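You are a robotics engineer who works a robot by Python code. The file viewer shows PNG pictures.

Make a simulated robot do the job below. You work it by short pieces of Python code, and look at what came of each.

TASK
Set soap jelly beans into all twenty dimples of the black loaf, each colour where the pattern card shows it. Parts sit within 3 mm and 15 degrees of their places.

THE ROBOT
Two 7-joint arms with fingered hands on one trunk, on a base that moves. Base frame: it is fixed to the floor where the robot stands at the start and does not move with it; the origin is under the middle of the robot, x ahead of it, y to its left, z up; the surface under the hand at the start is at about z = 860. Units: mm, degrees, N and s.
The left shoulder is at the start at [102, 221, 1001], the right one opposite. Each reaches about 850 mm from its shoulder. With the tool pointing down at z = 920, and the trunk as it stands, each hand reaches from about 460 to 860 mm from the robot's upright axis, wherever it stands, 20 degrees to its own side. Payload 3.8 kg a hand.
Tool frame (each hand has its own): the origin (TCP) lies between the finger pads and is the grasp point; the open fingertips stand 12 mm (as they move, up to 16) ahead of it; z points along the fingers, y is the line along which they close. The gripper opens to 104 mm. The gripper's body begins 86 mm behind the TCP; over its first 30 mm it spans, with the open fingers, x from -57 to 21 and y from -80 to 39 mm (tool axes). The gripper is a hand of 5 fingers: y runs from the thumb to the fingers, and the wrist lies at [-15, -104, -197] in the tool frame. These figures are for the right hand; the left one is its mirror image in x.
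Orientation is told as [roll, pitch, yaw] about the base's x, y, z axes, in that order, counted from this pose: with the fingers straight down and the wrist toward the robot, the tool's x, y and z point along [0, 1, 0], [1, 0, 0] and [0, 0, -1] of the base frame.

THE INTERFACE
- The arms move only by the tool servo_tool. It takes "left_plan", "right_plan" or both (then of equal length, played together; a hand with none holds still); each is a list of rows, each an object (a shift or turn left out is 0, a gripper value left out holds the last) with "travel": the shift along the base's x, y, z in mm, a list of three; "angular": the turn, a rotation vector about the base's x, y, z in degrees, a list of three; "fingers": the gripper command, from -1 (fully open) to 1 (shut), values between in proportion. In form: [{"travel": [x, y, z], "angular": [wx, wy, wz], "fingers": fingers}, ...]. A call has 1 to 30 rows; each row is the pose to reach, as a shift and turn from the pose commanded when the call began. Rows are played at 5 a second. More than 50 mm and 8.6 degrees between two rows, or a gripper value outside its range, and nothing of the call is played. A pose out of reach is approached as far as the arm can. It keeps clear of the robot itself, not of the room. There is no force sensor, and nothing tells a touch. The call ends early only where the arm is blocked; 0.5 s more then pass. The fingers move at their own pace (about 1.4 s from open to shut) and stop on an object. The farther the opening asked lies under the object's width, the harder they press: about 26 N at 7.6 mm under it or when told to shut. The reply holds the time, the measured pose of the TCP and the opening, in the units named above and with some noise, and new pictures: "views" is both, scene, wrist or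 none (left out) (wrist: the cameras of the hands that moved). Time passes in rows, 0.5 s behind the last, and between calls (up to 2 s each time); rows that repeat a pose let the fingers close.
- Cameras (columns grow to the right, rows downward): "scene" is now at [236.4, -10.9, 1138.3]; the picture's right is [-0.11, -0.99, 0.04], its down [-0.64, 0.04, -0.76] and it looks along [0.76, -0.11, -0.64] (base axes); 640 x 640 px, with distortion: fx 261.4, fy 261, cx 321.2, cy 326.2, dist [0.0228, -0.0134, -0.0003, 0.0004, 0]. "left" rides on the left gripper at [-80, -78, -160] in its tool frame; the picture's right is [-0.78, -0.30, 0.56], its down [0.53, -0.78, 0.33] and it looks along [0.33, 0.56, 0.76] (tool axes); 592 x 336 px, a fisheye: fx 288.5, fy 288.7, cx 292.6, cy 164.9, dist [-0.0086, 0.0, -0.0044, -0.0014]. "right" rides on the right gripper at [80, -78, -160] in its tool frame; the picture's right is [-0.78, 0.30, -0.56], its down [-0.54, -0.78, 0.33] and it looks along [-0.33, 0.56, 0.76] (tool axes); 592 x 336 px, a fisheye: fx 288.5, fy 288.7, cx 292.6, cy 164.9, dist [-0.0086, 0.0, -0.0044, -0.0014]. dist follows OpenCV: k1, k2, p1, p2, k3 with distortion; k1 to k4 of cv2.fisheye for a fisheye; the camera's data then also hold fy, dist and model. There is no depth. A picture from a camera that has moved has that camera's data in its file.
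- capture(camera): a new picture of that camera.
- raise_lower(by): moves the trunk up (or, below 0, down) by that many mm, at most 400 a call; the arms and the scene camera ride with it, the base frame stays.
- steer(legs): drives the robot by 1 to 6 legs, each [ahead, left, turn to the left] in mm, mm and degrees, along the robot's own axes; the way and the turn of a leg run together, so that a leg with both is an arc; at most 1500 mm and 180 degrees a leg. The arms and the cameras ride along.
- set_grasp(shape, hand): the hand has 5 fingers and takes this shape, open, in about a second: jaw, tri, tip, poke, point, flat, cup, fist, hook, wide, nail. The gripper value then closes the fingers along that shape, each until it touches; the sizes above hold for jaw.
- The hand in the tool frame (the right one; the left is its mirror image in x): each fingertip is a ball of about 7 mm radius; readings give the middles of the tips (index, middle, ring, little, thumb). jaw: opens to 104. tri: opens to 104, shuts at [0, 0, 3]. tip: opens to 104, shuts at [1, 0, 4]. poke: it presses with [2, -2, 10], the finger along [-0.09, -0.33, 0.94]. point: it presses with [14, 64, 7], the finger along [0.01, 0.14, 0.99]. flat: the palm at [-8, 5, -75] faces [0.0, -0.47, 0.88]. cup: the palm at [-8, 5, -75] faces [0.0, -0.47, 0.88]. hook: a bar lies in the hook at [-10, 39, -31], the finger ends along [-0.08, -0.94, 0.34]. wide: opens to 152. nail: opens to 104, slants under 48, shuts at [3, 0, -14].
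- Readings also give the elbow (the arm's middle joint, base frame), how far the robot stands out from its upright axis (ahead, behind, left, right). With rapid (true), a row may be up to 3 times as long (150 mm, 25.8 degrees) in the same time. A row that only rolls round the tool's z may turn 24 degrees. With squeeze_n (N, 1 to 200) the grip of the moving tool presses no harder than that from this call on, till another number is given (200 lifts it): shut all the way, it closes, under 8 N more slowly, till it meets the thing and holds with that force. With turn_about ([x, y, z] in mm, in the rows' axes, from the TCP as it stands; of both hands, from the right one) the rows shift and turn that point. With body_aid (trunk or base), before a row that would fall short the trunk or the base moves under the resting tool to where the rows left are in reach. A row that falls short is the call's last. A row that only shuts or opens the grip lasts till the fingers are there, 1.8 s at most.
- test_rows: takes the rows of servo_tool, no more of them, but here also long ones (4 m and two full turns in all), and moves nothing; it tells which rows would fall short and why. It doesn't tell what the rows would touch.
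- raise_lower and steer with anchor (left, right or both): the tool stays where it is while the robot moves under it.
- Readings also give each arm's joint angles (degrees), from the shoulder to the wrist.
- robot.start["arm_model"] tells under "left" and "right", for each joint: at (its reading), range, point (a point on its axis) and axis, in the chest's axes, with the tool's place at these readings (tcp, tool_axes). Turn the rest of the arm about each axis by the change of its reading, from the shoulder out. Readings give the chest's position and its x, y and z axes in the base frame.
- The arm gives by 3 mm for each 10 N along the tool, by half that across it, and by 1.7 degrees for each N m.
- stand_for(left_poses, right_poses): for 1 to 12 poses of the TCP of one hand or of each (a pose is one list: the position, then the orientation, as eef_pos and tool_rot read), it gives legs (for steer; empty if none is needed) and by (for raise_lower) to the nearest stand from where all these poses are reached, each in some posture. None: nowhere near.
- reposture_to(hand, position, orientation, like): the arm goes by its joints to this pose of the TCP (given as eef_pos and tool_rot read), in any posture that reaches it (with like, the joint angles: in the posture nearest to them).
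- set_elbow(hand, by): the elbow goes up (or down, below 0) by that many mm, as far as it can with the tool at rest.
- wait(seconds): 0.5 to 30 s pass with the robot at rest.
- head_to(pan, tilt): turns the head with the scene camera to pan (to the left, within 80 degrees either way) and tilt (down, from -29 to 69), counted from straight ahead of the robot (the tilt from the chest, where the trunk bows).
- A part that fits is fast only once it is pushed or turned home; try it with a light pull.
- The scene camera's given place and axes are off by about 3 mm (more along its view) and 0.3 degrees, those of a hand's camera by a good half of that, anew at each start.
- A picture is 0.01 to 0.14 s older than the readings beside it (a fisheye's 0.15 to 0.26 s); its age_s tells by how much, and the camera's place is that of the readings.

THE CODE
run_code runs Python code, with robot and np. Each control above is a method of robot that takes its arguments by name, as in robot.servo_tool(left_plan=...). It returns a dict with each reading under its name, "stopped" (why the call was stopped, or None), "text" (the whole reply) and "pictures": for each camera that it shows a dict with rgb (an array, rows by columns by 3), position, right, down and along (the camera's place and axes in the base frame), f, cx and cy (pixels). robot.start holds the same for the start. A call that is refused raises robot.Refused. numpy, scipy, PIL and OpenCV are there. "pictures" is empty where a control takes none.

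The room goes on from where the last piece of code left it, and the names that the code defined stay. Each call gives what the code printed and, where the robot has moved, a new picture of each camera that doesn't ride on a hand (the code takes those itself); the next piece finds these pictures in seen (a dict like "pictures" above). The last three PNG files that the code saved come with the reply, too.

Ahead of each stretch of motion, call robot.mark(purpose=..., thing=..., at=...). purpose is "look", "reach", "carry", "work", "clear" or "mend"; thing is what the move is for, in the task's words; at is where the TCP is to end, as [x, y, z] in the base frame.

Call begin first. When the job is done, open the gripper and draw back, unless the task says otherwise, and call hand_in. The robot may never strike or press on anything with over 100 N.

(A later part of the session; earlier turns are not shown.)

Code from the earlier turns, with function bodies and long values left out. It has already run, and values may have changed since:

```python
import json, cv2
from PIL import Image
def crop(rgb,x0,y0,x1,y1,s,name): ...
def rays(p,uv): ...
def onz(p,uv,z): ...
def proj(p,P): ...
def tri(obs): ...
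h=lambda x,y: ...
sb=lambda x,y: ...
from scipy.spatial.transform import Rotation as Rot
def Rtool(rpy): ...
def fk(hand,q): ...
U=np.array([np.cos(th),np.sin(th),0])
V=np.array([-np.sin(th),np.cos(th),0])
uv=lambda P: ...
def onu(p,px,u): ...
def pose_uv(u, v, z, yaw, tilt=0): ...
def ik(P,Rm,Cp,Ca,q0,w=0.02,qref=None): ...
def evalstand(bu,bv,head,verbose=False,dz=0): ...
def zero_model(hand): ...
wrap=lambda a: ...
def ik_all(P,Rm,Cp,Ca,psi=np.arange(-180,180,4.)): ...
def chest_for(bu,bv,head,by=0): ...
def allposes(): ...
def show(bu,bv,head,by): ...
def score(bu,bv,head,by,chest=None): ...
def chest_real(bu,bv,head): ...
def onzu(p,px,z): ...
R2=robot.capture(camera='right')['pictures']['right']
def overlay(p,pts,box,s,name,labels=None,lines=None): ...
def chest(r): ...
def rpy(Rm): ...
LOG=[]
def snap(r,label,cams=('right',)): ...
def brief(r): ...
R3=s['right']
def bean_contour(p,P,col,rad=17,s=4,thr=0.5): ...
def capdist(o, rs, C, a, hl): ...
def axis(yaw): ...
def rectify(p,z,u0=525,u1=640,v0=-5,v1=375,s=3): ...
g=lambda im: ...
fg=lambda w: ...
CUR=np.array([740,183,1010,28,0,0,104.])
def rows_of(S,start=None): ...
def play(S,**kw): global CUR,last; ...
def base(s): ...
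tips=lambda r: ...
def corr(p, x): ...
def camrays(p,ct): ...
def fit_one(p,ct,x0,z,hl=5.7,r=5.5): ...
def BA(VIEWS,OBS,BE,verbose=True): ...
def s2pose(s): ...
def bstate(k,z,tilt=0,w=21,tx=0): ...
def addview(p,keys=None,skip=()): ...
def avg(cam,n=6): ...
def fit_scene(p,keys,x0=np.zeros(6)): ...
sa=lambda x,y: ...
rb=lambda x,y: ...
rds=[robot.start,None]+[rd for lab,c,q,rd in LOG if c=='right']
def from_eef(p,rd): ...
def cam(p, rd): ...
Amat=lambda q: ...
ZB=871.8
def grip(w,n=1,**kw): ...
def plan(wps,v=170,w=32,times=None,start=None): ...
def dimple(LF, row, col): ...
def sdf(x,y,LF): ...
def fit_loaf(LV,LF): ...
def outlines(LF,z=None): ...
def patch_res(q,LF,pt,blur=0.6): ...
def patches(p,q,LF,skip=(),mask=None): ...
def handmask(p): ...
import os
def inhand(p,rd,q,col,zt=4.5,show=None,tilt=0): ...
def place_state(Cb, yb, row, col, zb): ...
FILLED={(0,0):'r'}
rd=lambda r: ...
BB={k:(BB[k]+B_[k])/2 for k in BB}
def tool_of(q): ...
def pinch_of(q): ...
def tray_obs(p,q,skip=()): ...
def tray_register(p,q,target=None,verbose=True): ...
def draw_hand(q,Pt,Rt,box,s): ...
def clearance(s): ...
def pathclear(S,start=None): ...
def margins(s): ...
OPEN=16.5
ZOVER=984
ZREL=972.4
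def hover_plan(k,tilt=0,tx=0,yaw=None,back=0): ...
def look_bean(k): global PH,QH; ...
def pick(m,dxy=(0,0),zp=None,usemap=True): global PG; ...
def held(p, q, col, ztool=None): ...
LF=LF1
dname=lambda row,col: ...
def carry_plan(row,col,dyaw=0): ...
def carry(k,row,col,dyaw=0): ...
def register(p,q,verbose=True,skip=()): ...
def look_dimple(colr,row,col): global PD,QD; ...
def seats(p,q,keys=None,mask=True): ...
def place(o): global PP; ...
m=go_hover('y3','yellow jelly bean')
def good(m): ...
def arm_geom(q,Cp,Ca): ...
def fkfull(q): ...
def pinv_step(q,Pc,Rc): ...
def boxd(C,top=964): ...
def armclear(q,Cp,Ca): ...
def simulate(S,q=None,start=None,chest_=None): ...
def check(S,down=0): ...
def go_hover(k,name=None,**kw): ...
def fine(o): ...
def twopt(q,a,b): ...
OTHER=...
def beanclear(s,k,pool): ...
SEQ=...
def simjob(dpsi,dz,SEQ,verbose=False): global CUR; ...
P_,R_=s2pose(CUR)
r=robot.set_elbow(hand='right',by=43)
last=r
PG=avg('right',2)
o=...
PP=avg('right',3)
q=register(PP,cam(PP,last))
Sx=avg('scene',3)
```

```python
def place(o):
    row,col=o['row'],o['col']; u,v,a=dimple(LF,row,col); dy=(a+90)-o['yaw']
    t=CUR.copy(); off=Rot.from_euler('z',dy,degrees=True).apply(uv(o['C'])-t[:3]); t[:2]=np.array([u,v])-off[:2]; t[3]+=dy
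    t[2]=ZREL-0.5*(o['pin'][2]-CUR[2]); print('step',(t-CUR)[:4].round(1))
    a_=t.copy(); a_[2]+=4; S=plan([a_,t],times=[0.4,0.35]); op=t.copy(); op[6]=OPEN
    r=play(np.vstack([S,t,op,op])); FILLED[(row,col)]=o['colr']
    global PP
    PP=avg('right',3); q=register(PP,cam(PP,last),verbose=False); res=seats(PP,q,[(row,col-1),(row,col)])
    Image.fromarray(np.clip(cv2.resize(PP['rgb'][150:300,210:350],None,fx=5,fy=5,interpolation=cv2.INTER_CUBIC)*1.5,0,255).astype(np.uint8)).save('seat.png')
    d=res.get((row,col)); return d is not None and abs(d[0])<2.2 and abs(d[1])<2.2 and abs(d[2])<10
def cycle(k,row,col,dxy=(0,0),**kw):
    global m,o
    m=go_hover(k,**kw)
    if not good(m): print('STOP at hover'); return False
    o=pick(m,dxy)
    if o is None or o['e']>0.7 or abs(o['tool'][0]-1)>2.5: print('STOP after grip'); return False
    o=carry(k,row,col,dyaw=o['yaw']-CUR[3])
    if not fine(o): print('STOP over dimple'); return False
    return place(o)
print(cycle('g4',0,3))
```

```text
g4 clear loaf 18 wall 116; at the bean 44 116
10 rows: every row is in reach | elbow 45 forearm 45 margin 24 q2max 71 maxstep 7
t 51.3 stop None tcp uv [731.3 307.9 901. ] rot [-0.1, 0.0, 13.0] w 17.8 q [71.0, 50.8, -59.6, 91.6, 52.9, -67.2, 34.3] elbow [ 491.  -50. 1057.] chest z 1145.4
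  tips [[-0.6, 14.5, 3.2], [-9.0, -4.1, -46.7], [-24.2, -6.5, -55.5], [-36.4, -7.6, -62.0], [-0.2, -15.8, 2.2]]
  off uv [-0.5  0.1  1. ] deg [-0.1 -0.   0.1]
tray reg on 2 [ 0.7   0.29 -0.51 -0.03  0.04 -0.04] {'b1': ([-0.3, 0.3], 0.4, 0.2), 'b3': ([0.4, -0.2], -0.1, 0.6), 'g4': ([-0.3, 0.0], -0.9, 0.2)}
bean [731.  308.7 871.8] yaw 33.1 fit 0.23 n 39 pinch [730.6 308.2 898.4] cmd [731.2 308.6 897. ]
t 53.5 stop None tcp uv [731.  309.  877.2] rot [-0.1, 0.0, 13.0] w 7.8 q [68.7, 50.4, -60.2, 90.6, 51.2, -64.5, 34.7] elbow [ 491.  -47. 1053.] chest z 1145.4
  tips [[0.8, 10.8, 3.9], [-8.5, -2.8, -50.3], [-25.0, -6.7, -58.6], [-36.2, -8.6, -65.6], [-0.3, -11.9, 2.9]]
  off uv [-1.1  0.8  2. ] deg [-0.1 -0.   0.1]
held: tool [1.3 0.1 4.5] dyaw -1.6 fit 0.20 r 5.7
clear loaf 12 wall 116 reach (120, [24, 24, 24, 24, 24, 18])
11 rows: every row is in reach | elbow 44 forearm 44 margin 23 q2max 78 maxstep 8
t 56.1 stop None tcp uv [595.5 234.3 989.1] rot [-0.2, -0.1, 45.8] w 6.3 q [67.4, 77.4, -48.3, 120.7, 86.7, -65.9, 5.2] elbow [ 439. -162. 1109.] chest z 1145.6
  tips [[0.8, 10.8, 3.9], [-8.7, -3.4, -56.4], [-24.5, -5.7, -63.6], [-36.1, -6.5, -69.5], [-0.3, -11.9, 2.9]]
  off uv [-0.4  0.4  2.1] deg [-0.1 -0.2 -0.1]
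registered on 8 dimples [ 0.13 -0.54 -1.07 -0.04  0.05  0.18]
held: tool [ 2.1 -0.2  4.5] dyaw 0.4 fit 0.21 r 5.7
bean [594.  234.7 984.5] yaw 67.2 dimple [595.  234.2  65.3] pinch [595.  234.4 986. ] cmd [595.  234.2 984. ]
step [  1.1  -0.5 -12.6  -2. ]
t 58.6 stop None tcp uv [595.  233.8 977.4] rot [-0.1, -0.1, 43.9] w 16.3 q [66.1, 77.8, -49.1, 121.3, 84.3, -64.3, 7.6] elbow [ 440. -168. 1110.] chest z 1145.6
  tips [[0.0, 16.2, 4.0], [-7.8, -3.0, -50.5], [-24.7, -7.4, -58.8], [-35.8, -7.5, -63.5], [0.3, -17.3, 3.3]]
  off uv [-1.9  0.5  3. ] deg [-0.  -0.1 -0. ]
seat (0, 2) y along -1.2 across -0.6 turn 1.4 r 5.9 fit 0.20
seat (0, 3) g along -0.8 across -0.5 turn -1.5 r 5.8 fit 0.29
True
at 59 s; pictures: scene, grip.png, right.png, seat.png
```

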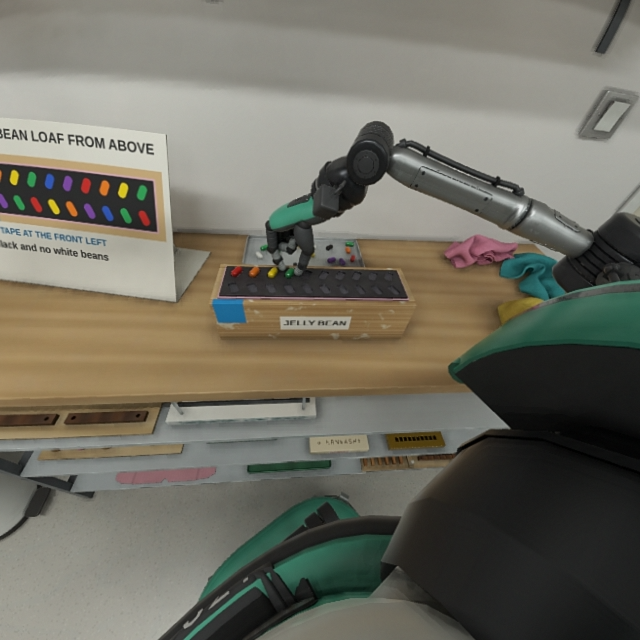

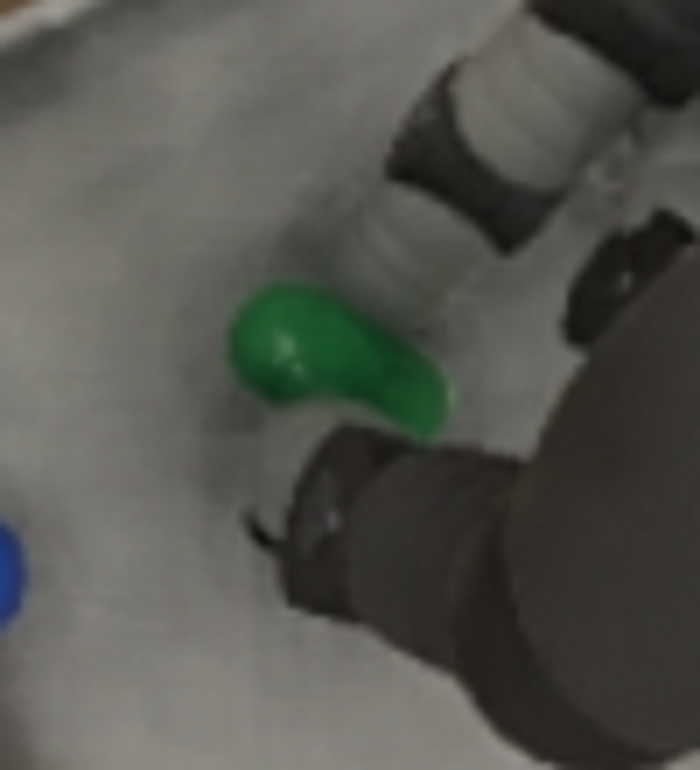

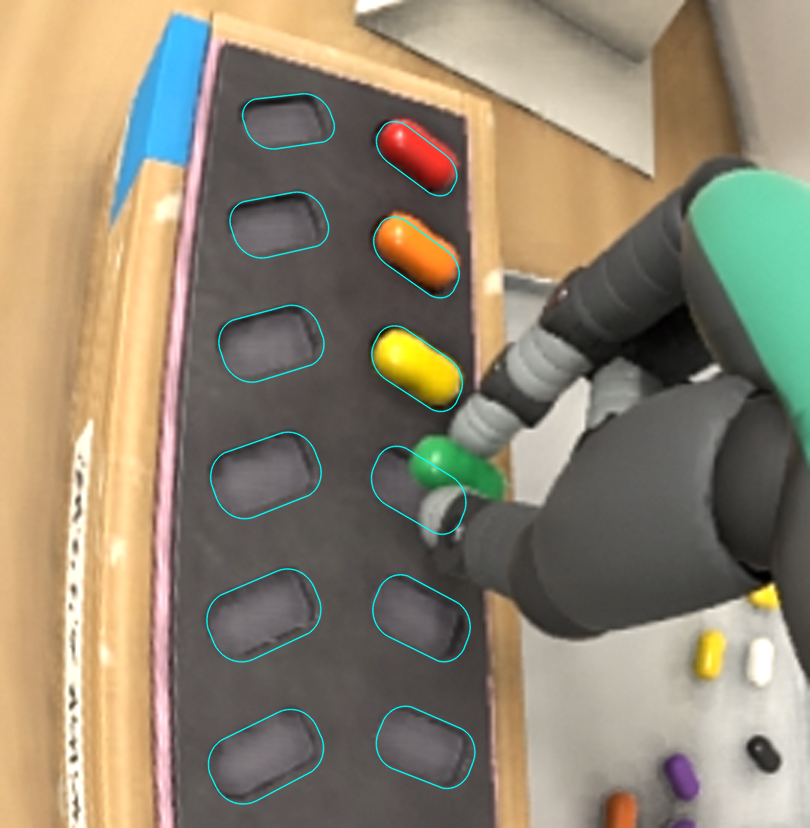

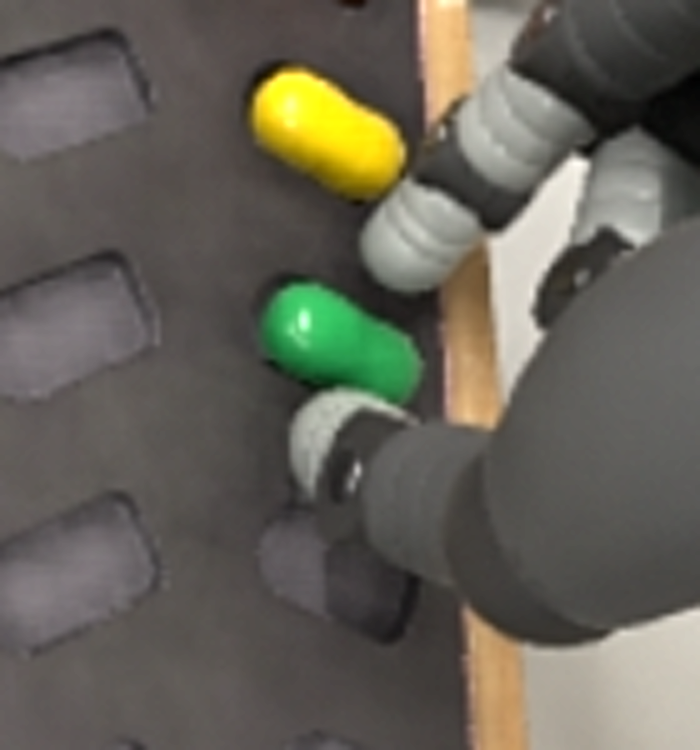

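```python
print(cycle('b3',0,4,tilt=-4))
```

```text
b3 clear loaf 19 wall 157; at the bean 19 157
9 rows: every row is in reach | elbow 55 forearm 44 margin 23 q2max 78 maxstep 10
t 60.7 stop None tcp uv [681.4 314.5 902.8] rot [4.2, 0.1, 35.7] w 16.3 q [67.1, 55.0, -55.8, 95.5, 71.5, -61.7, 9.7] elbow [ 484.  -69. 1054.] chest z 1145.1
  tips [[0.0, 16.2, 4.0], [-7.7, -3.9, -48.1], [-25.0, -7.9, -56.9], [-36.6, -8.3, -62.2], [0.3, -17.3, 3.3]]
  off uv [-0.7  0.6  2.9] deg [0.1 0.2 0.2]
tray reg on 1 [ 0.53  0.36 -0.26 -0.03  0.03 -0.02] {'b1': ([-0.1, 0.1], -0.3, 0.3), 'b3': ([1.2, -0.5], 2.0, 2.1)}
bean [682.2 314.  871.8] yaw 58.5 fit 2.13 n 36 pinch [681.6 314.4 899.6] cmd [681.1 314.5 897. ]
STOP at hover
False
at 61 s; pictures: scene, right.png
```

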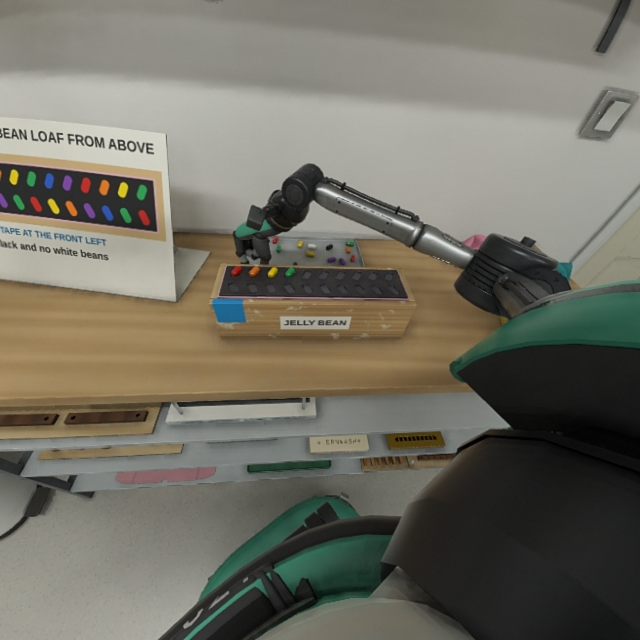

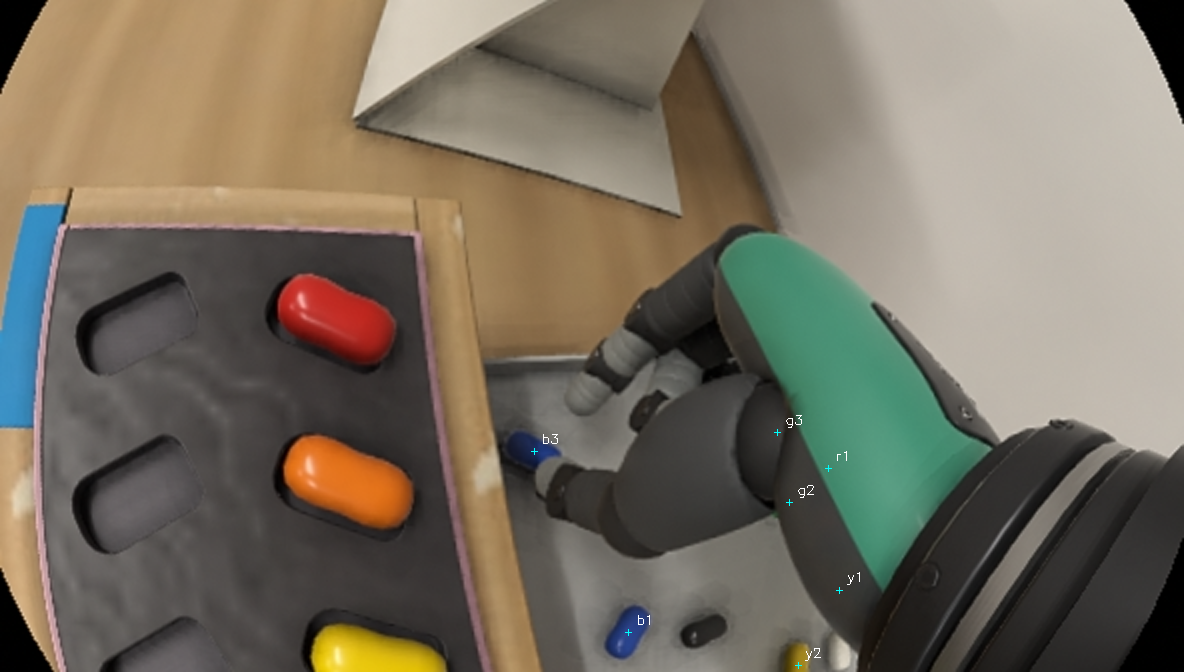

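```python
_bc=bean_contour
def bean_contour(p,P,col,rad=17,s=4,thr=None):
    return _bc(p,P,col,rad,s,thr or (0.4 if col=='b' else 0.5))
CUR[2]+=1.3   # the commanded pose has run this much above my own count
m=look_bean('b3')
def finish(k,row,col,dxy=(0,0)):
    global o
    o=pick(m,dxy)
    if o is None or o['e']>0.7 or abs(o['tool'][0]-1)>2.5: print('STOP after grip'); return False
    o=carry(k,row,col,dyaw=o['yaw']-CUR[3])
    if not fine(o): print('STOP over dimple'); return False
    return place(o)
if m is not None and np.linalg.norm((m['X']-uv(BB['b3'][:3]))[:2])<2: print(finish('b3',0,4))
```

```text
tray reg on 1 [ 0.53  0.39 -0.28 -0.03  0.03 -0.02] {'b1': ([-0.1, 0.1], -0.1, 0.2), 'b3': ([1.2, -0.8], -0.0, 0.8)}
bean [682.2 313.7 871.8] yaw 56.4 fit 0.83 n 37 pinch [681.6 314.3 899.6] cmd [681.1 314.5 898.3]
t 62.7 stop None tcp uv [682.2 314.  876.7] rot [4.2, -0.2, 35.7] w 7.8 q [64.6, 54.7, -56.5, 94.7, 70.1, -58.7, 9.2] elbow [ 480.  -69. 1047.] chest z 1145.1
  tips [[1.3, 10.0, 3.6], [-8.1, -4.3, -50.2], [-25.1, -6.9, -57.9], [-36.1, -7.5, -63.9], [0.1, -13.4, 3.0]]
  off uv [-0.1  0.4  1.5] deg [ 0.3 -0.   0.2]
held: tool [ 1.6 -0.5  4.5] dyaw 6.6 fit 4.09 r 5.6
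STOP after grip
False
at 63 s; pictures: scene, right.png, grip.png
```

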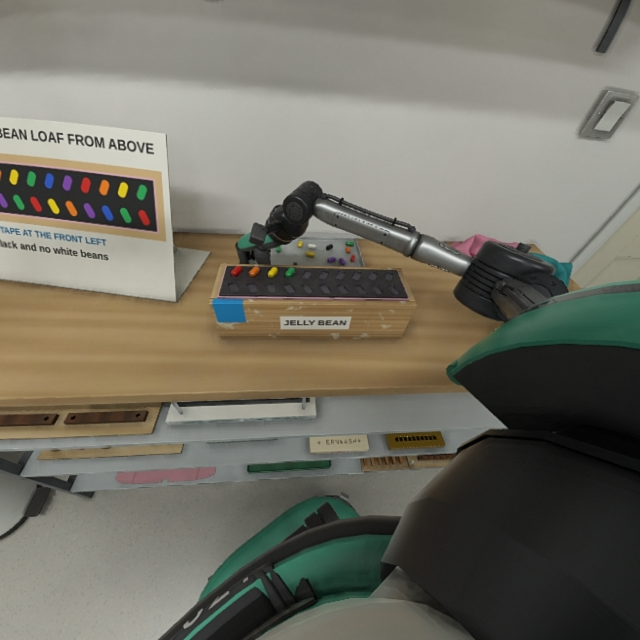

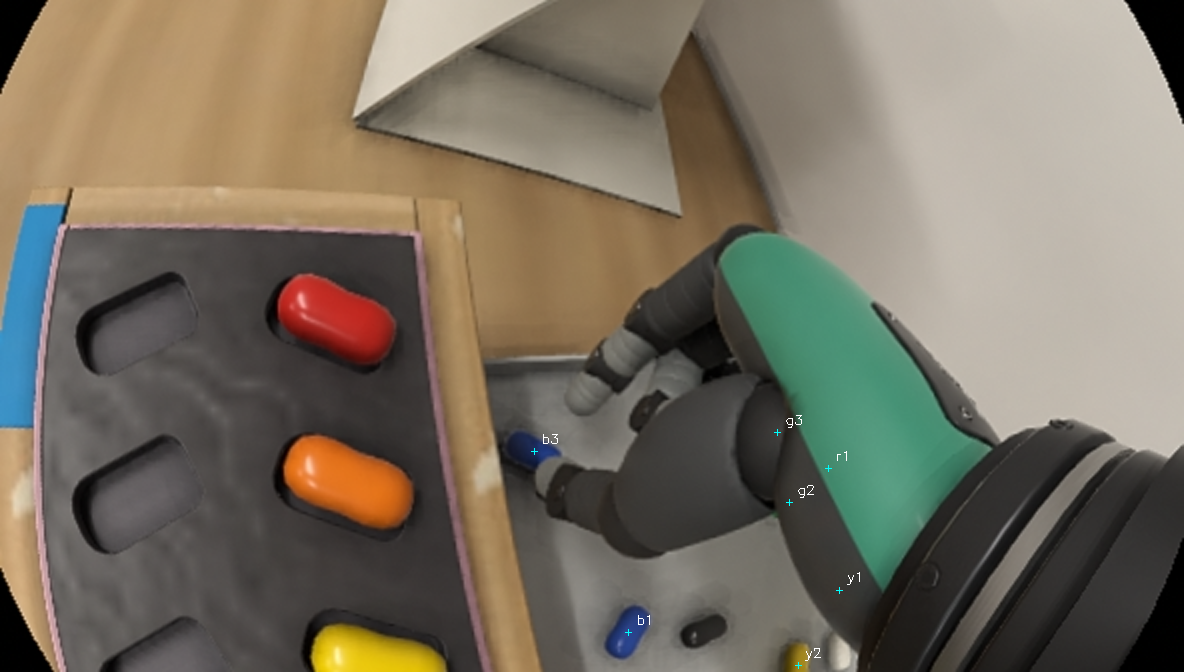

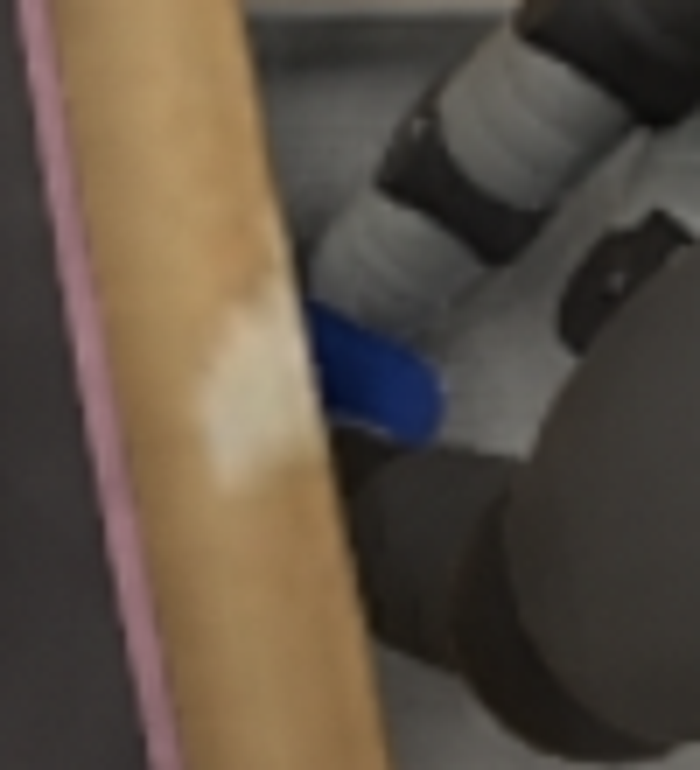

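```python
o=carry('b3',0,4)
if fine(o): print(place(o))
```

```text
clear loaf 12 wall 156 reach (120, [23, 24, 24, 24, 24, 18])
11 rows: every row is in reach | elbow 55 forearm 45 margin 24 q2max 85 maxstep 9
t 65.2 stop None tcp uv [594.7 201.9 987.8] rot [4.1, -0.1, 44.3] w 7.8 q [63.3, 84.8, -45.8, 120.4, 95.6, -62.2, 1.0] elbow [ 417. -185. 1128.] chest z 1145.2
  tips [[1.3, 10.0, 3.6], [-8.2, -2.7, -57.2], [-25.3, -4.5, -63.5], [-36.9, -5.4, -69.8], [0.1, -13.4, 3.0]]
  off uv [-1.5  0.1  0.9] deg [ 0.1 -0.   0. ]
registered on 9 dimples [ 1.59 -2.4  -0.03  0.12  0.16  0.15]
held: tool [ 1.8 -0.4  4.6] dyaw 1.9 fit 0.30 r 6.1
bean [595.  205.2 984.9] yaw 67.2 dimple [595.2 202.3  65.3] pinch [596.  205.2 986.4] cmd [595.2 202.3 984. ]
step [  0.1  -2.9 -12.8  -1.9]
t 67.7 stop None tcp uv [596.2 199.8 975. ] rot [4.2, 0.1, 42.4] w 20.5 q [61.8, 86.1, -46.7, 121.2, 94.2, -59.8, 2.6] elbow [ 409. -192. 1129.] chest z 1145.2
  tips [[-0.4, 15.3, 2.6], [-9.1, -4.4, -52.2], [-24.9, -7.2, -60.3], [-36.0, -7.7, -64.7], [0.3, -17.5, 2.9]]
  off uv [-0.2  1.   0.9] deg [ 0.1  0.2 -0. ]
seat (0, 3) g along -0.9 across -0.1 turn 0.0 r 5.8 fit 0.22
seat (0, 4) b along -0.3 across -0.5 turn -0.0 r 6.3 fit 0.32
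True
at 68 s; pictures: scene, right.png, seat.png
```

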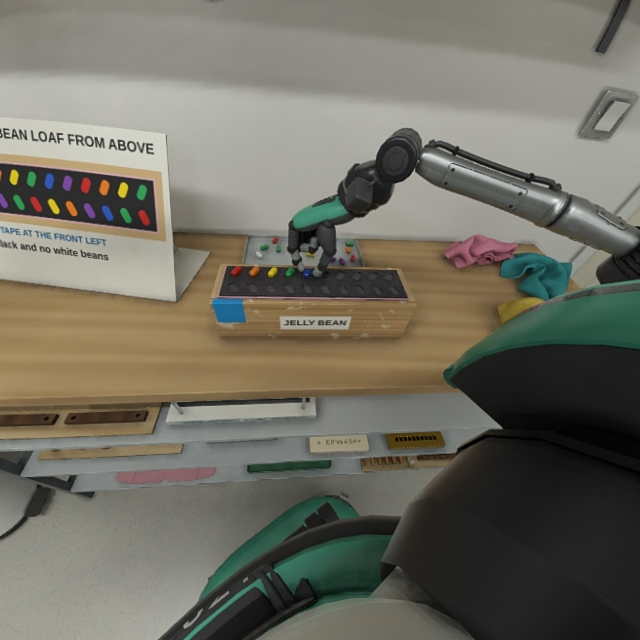

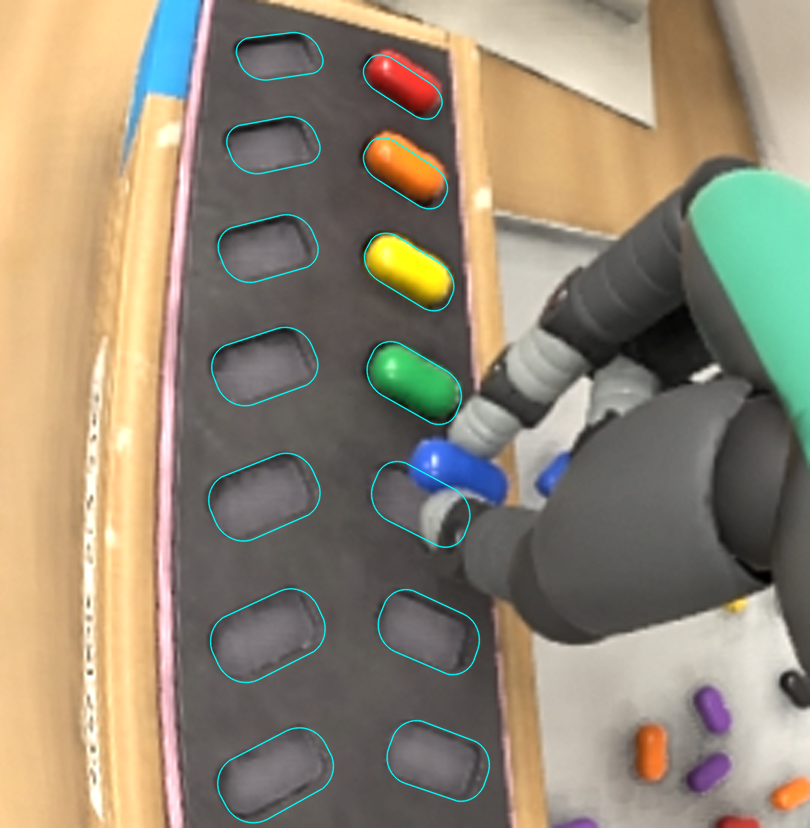

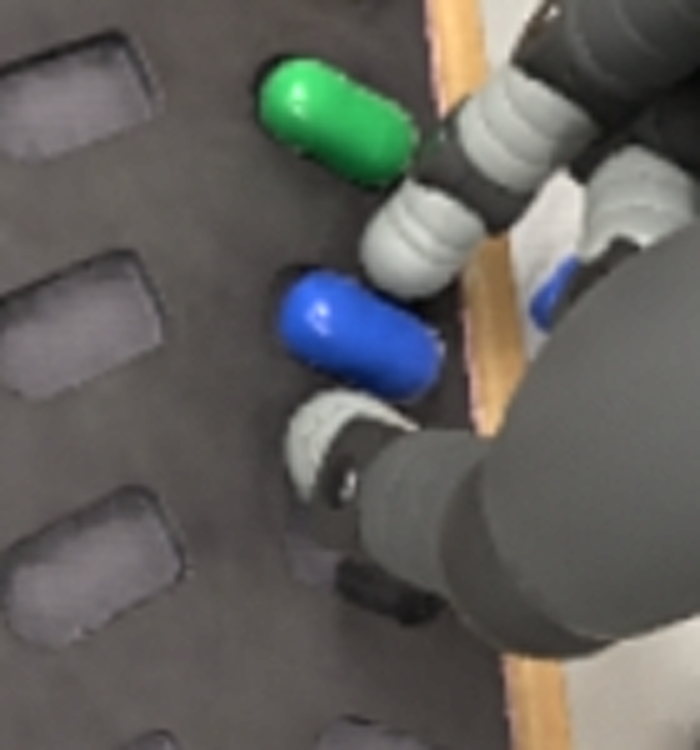

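```python
print('release was at',pinch_of(register(PP,cam(PP,last))).round(1),CUR[:3].round(1))
def carry_plan(row,col,dyaw=0):
    c=CUR.copy(); u,v,a=dimple(LF,row,col); h_=c.copy(); h_[:4]=[u,v,ZOVER,a+90-dyaw]
    def mix(f,u,z):
        s=c+(h_-c)*f; s[0]=u; s[2]=z; return s
    up=c.copy(); up[2]=c[2]+22
    um=max(min(c[0]-3,0.5*(c[0]+670)),min(c[0],700))
    w1=mix(0.25,um,982 if c[0]<760 else 972); w2=mix(0.8,u+0.28*(um-u),999); w3=mix(0.99,u+0.01*(um-u),ZOVER+4)
    return plan([up,w1,w2,w3,h_],times=[0.55,0,0,0.45,0.35],v=200,w=36)
def cycle(k,row,col,dxy=(0,0),**kw):
    global m
    m=go_hover(k,**kw)
    if not good(m): print('STOP at hover'); return False
    return finish(k,row,col,dxy)
# refresh the moved purple bean and its neighbours from the last picture over the loaf
for k in ('p2','p1','o2'):
    ct=bean_contour(QD,BB[k][:3],k[0]); x,e=fit_one(QD,ct,BB[k],ZB,6,5.6); print(k,uv(np.r_[x[:2]-BB[k][:2],0]).round(1),round(x[2]-BB[k][3],1),round(e,2))
m=go_hover('p2')
```

```text
registered on 8 dimples [-0.12 -0.25 -0.53  0.03 -0.01  0.07]
release was at [594.1 200.  972.3] [595.3 199.4 971.2]
p2 [-1.1  1.   0. ] -1.1 0.23
p1 [-0.2  0.9  0. ] -1.2 0.23
o2 [-0.5  0.6  0. ] 1.3 0.25
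p2 clear loaf 18 wall 73; at the bean 57 73
11 rows: every row is in reach | elbow 143 forearm 71 margin 23 q2max 86 maxstep 7
t 70.3 stop None tcp uv [780.8 127.2 900.7] rot [-0.2, 0.3, 4.2] w 18.7 q [62.5, 73.4, -53.3, 93.1, 65.0, -58.5, 26.0] elbow [ 446. -150. 1090.] chest z 1143.7
  tips [[0.1, 14.6, 4.1], [-7.9, -2.5, -46.4], [-25.3, -6.7, -55.2], [-36.1, -8.1, -62.5], [-0.4, -16.3, 3.2]]
  off uv [ 2.1 -0.4  0.7] deg [-0.2  0.3 -0. ]
tray reg on 9 [ 0.01 -0.1  -2.17  0.09 -0.04  0.01] {'b1': ([0.3, 0.0], 0.3, 0.2), 'b2': ([-0.3, 0.2], 0.7, 0.2), 'g2': ([-0.1, -0.1], 0.3, 0.3), 'g3': ([0.0, -0.4], 0.3, 0.2), 'o2': ([0.3, 0.2], -0.2, 0.1), 'p2': ([-0.6, 0.7], 1.5, 0.2), 'r1': ([-0.1, -0.4], -1.3, 0.2), 'r4': ([0.1, 0.2], 0.1, 0.2), 'y1': ([-0.3, 0.2], 0.4, 0.3), 'y2': ([0.1, 0.3], -0.2, 0.2)}
bean [777.6 129.3 871.8] yaw 26.7 fit 0.16 n 39 pinch [778.6 129.1 899.6] cmd [778.2 128.6 897. ]
at 70 s; pictures: scene, right.png
```

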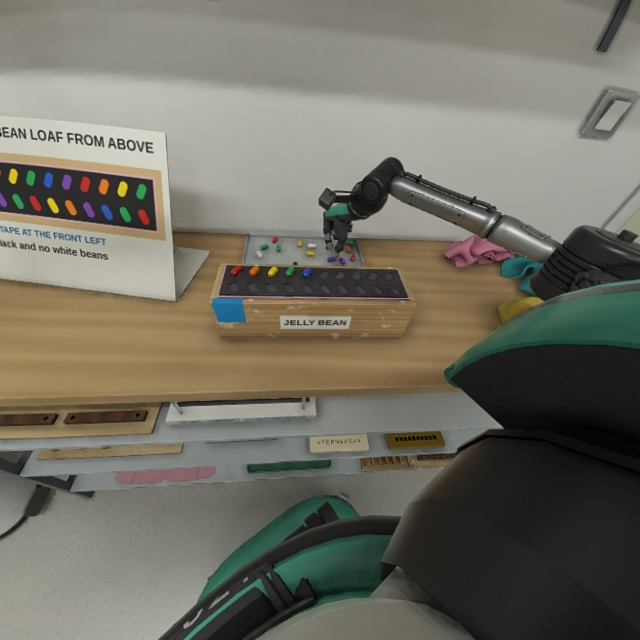

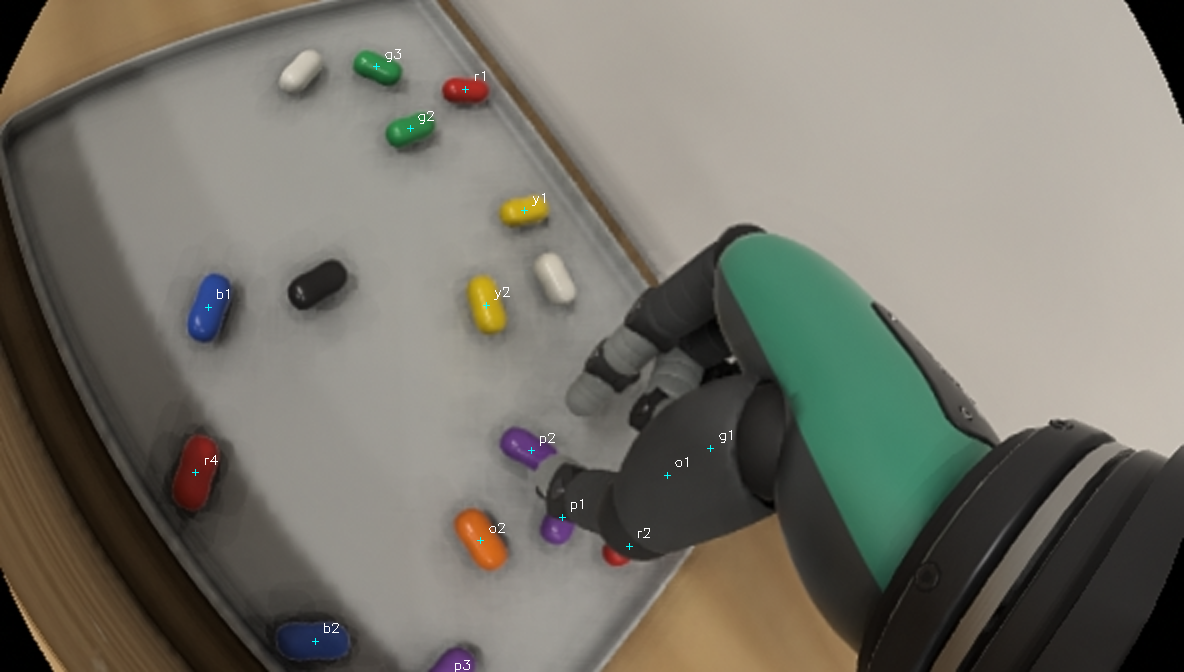

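```python
BB['p2'][:2]=(m['X'][0]*U+m['X'][1]*V)[:2]
OTHER['w2']=twopt(QH,(546,264),(563,294)); print(uv(OTHER['w2'][:3]).round(1),OTHER['w2'][3])
print(finish('p2',0,5))
```

```text
[837.  177.6 871.8] -7.108568783271949
t 72.1 stop None tcp uv [778.5 129.9 876.7] rot [-0.1, 0.1, 4.2] w 13.7 q [60.0, 73.0, -54.2, 92.6, 63.4, -55.2, 27.1] elbow [ 444. -148. 1085.] chest z 1143.8
  tips [[0.9, 11.9, 3.3], [-8.3, -2.9, -51.7], [-24.8, -7.0, -60.3], [-35.4, -7.0, -65.2], [0.5, -11.7, 1.8]]
  off uv [0.6 1.9 2.3] deg [-0.1  0.1 -0. ]
held: tool [0.3 0.7 4.5] dyaw -0.4 fit 0.17 r 5.8
clear loaf 12 wall 74 reach (123, [-67, 21, 21, 21, 21, 17])
13 rows: every row is in reach | elbow 145 forearm 72 margin 21 q2max 93 maxstep 6
t 75.0 stop None tcp uv [596.3 168.7 986.8] rot [0.3, 0.0, 44.5] w 10.5 q [62.3, 93.1, -46.2, 123.5, 98.2, -58.3, -3.7] elbow [ 390. -208. 1148.] chest z 1143.7
  tips [[0.5, 11.0, 4.7], [-8.0, -3.1, -56.9], [-24.9, -5.8, -63.3], [-36.5, -5.7, -68.8], [0.3, -12.7, 2.8]]
  off uv [ 0.1 -1.3 -0.2] deg [ 0.2  0.2 -0.2]
registered on 10 dimples [ 0.57 -0.62 -0.98  0.05  0.04  0.09]
held: tool [0.8 0.3 4.5] dyaw 1.5 fit 0.17 r 5.9
bean [595.1 170.3 983.5] yaw 67.2 dimple [595.3 170.4  65.3] pinch [594.8 170.1 985. ] cmd [595.3 170.4 984. ]
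step [  0.2   0.  -12.1  -1.9]
t 77.2 stop None tcp uv [596.  170.6 976.5] rot [0.2, 0.0, 42.6] w 16.2 q [61.1, 93.6, -47.2, 124.4, 95.8, -56.2, -1.2] elbow [ 387. -210. 1155.] chest z 1143.8
  tips [[1.6, 12.7, 3.2], [-8.0, -3.1, -56.9], [-24.7, -5.4, -64.3], [-36.8, -5.4, -69.9], [0.8, -13.7, 2.7]]
  off uv [-0.4  0.7  1.6] deg [ 0.1  0.1 -0.2]
seat (0, 4) b along -2.8 across -0.1 turn 3.9 r 6.2 fit 0.20
seat (0, 5) p along 1.7 across 2.5 turn -1.0 r 6.0 fit 2.01
False
at 77 s; pictures: scene, grip.png, right.png, seat.png
```

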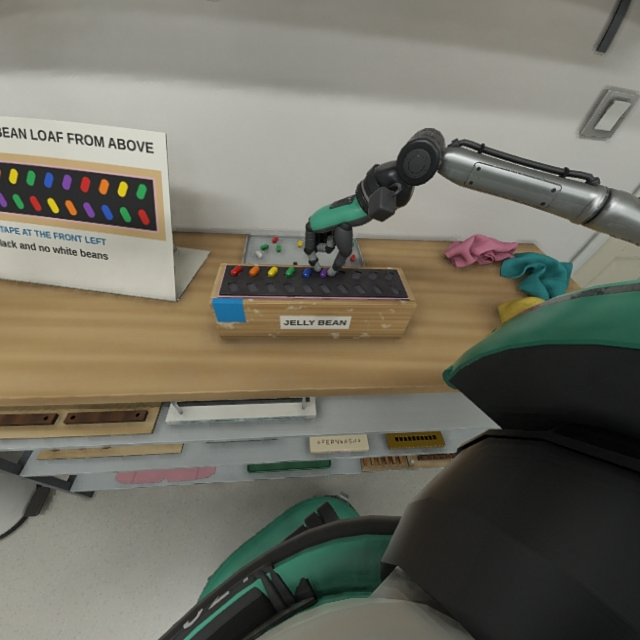

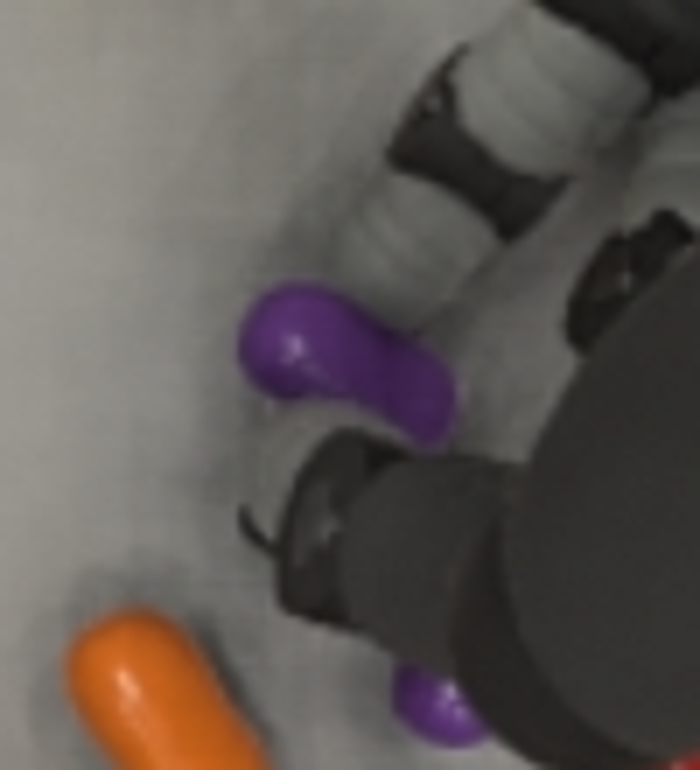

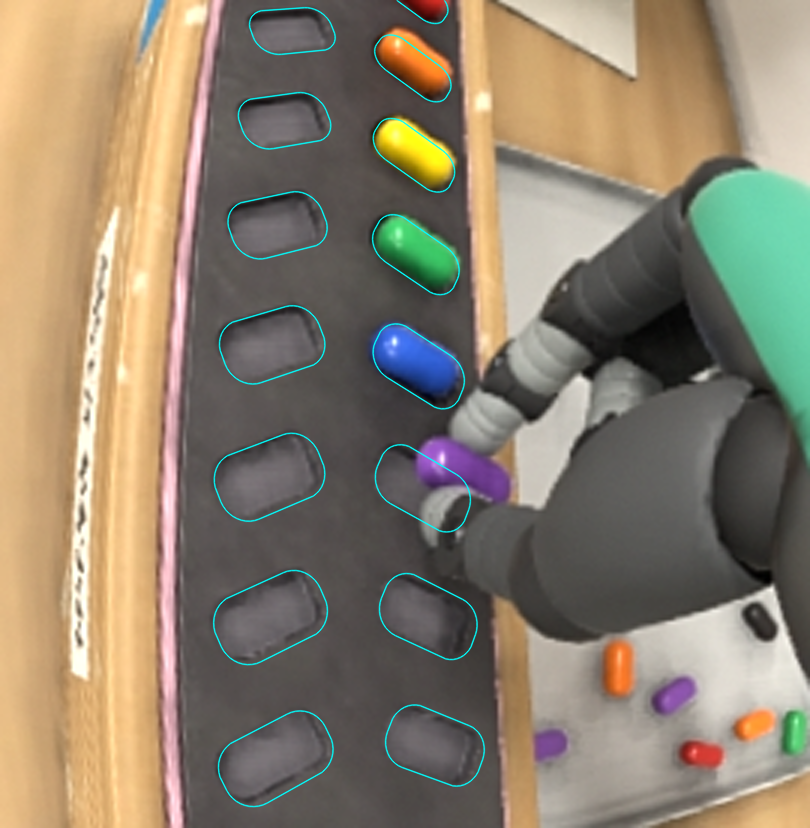

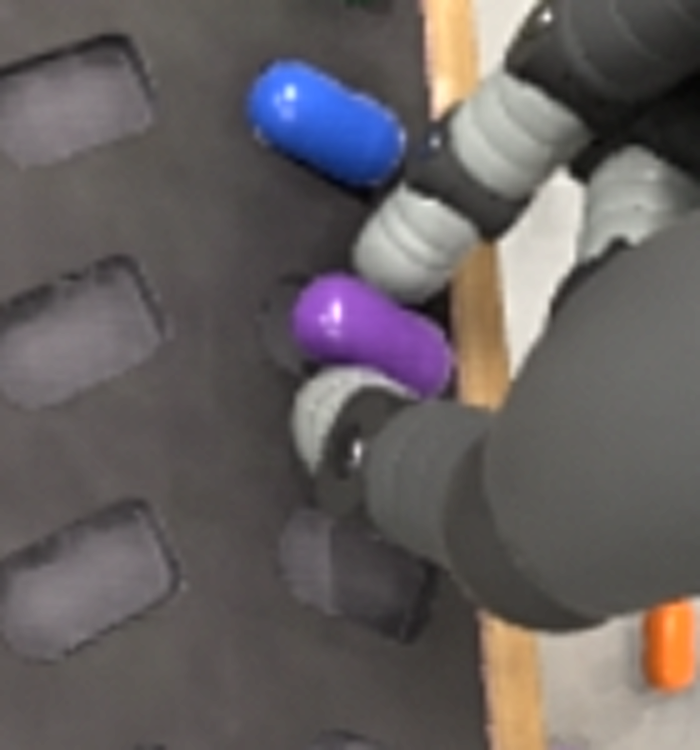

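```python
seats(PD,QD)
ph=[q_ for lab,c,q_,d in LOG if lab=='hover b3'][0]; dh=[d for lab,c,q_,d in LOG if lab=='hover b3'][0]
keepCUR=CUR.copy(); CUR=np.array([681.1,314.5,898.3,56.5,-4,0,16.5]); keepF=dict(FILLED); qh_=register(ph,cam(ph,dh)); CUR=keepCUR
seats(ph,qh_,[(0,0),(0,1)])
rect=lambda p,q,z,v0,v1,u0=575,u1=615,s=10:rectify({**q,'rgb':np.clip((p['rgb'].astype(float))*1.8,0,255).astype(np.uint8)},z,u0,u1,v0,v1,s)
Image.fromarray(np.vstack([rect(ph,qh_,LF[3],250,350,535,615),rect(PD,QD,LF[3],185,285)])).save('a.png')
```

```text
seat (0, 0) r along -0.7 across 1.1 turn 0.6 r 5.9 fit 0.27
seat (0, 1) o along -1.3 across 1.3 turn -0.1 r 6.1 fit 0.23
seat (0, 2) y along -1.0 across -0.3 turn 1.4 r 6.0 fit 0.30
seat (0, 3) g along -0.9 across -0.2 turn 0.3 r 5.9 fit 0.22
seat (0, 4) b along -2.7 across -0.2 turn 4.2 r 6.2 fit 0.22
seat (0, 5) p along 8.7 across -1.3 turn 13.1 r 5.9 fit 10.29
registered on 2 dimples [-0.75  0.04 -2.19 -0.06 -0.08  0.04]
seat (0, 0) r along -0.8 across -1.1 turn -0.0 r 5.8 fit 0.20
seat (0, 1) o along -1.6 across -0.2 turn -1.7 r 5.8 fit 0.19
at 77 s; pictures: a.png
```

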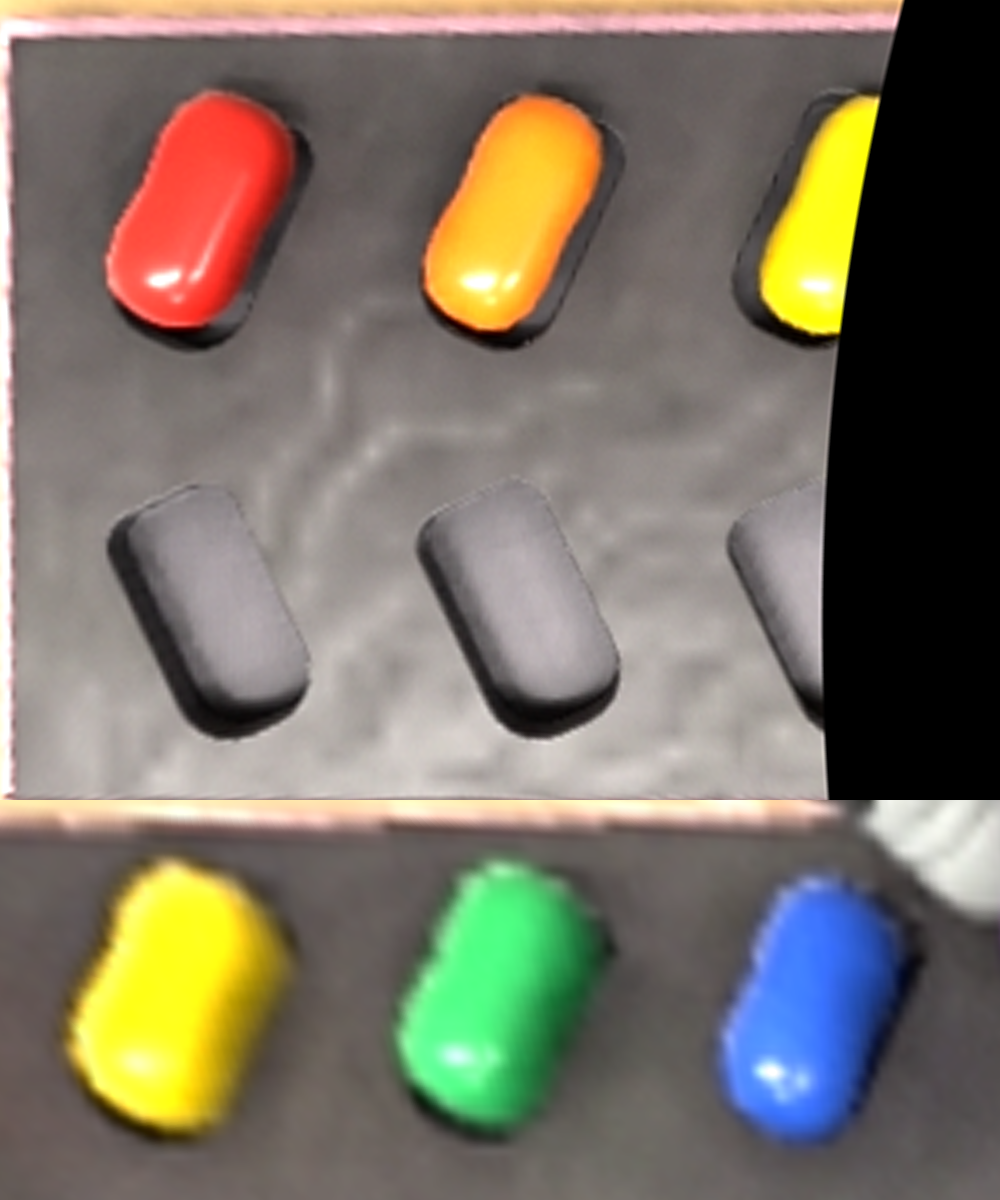

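```python
def patch_res(q,LF,pt,blur=0.5):
    row,col,cr,I,Bg=pt; rs=cr@Amat(q).T; o=uv(q['position']); rs=uv(rs); u,v,a=dimple(LF,row,col); ca,sn=np.cos(np.radians(a)),np.sin(np.radians(a))
    sg=blur*np.linalg.norm(o-[u,v,LF[3]])/q['f']; ins=[]
    for z in (LF[3],LF[3]-LF[10]):
        X=o+rs*((z-o[2])/rs[:,2:3]); du=X[:,0]-u; dv=X[:,1]-v
        d,nx,ny=sdf(du*ca+dv*sn,-du*sn+dv*ca,LF); ins.append((1/(1+np.exp(np.clip(d/sg*1.7,-30,30))),nx,ny,d))
    fl=np.minimum(ins[0][0],ins[1][0]); wl=ins[0][0]-fl; ao=fl*np.exp(np.minimum(ins[1][3],0)/1.5); out=(1-ins[0][0])*np.exp(-np.maximum(ins[0][3],0)/1.5)
    A=np.c_[Bg,fl,wl,wl*ins[1][1],wl*ins[1][2],ao,ao*ins[1][1],ao*ins[1][2]]
    co=np.linalg.solve(A.T@A+np.diag([0,0,0,0,.05,.5,.5,.2,.5,.5]),A.T@I)
    return (A@co-I)/np.sqrt(len(I))/max(co[0],20)*60
LV2=[(R2,cam(R2,rds[1]),None),(R3,cam(R3,rds[2]),None)]
for lab,c,q_,d in LOG:
    if c=='right' and lab in('hover o3','hover b3','over 0 2','over 0 3','over 0 5'): LV2.append((q_,cam(q_,d),handmask(q_)))
LFa=LF.copy(); LFa[7:11]=[13,7.1,4,4]
LFb,vw=fit_loaf(LV2,LFa)
ims=[]
for i,box,s_ in ((3,(20,90,240,336),3.5),(6,(180,120,310,336),4)):
    qq=corr(LV2[i][1],vw[i]); qq['rgb']=g(LV2[i][0]['rgb']); overlay(qq,None,box,s_,'t.png',lines=outlines(LFb)); ims.append(np.array(Image.open('t.png'))[:860])
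os.remove('t.png'); Image.fromarray(np.hstack(ims)).save('a.png')
```

```text
[17, 4, 5, 7, 8, 2, 2, 10]
[5.7520e+02 1.8656e+02 4.3000e-01 9.6567e+02 3.1780e+01 3.9730e+01
 2.5880e+01 1.2940e+01 7.5400e+00 6.2300e+00 4.3800e+00] 598.693684052231
[[-0.63  0.39  2.18  0.06 -0.07 -0.14]
 [-0.78 -0.24  1.22  0.15 -0.24 -0.07]
 [ 1.6  -0.06 -1.35  0.22  0.06 -0.09]
 [ 0.89  0.    0.84 -0.05  0.12  0.2 ]
 [ 0.56  0.02 -0.12 -0.08  0.12  0.33]
 [-1.45  0.15 -1.5  -0.22 -0.12  0.06]
 [-1.49  0.16 -1.47 -0.23 -0.12  0.06]
 [ 0.89 -0.53  0.18  0.22  0.06  0.05]]
at 77 s; pictures: a.png
```

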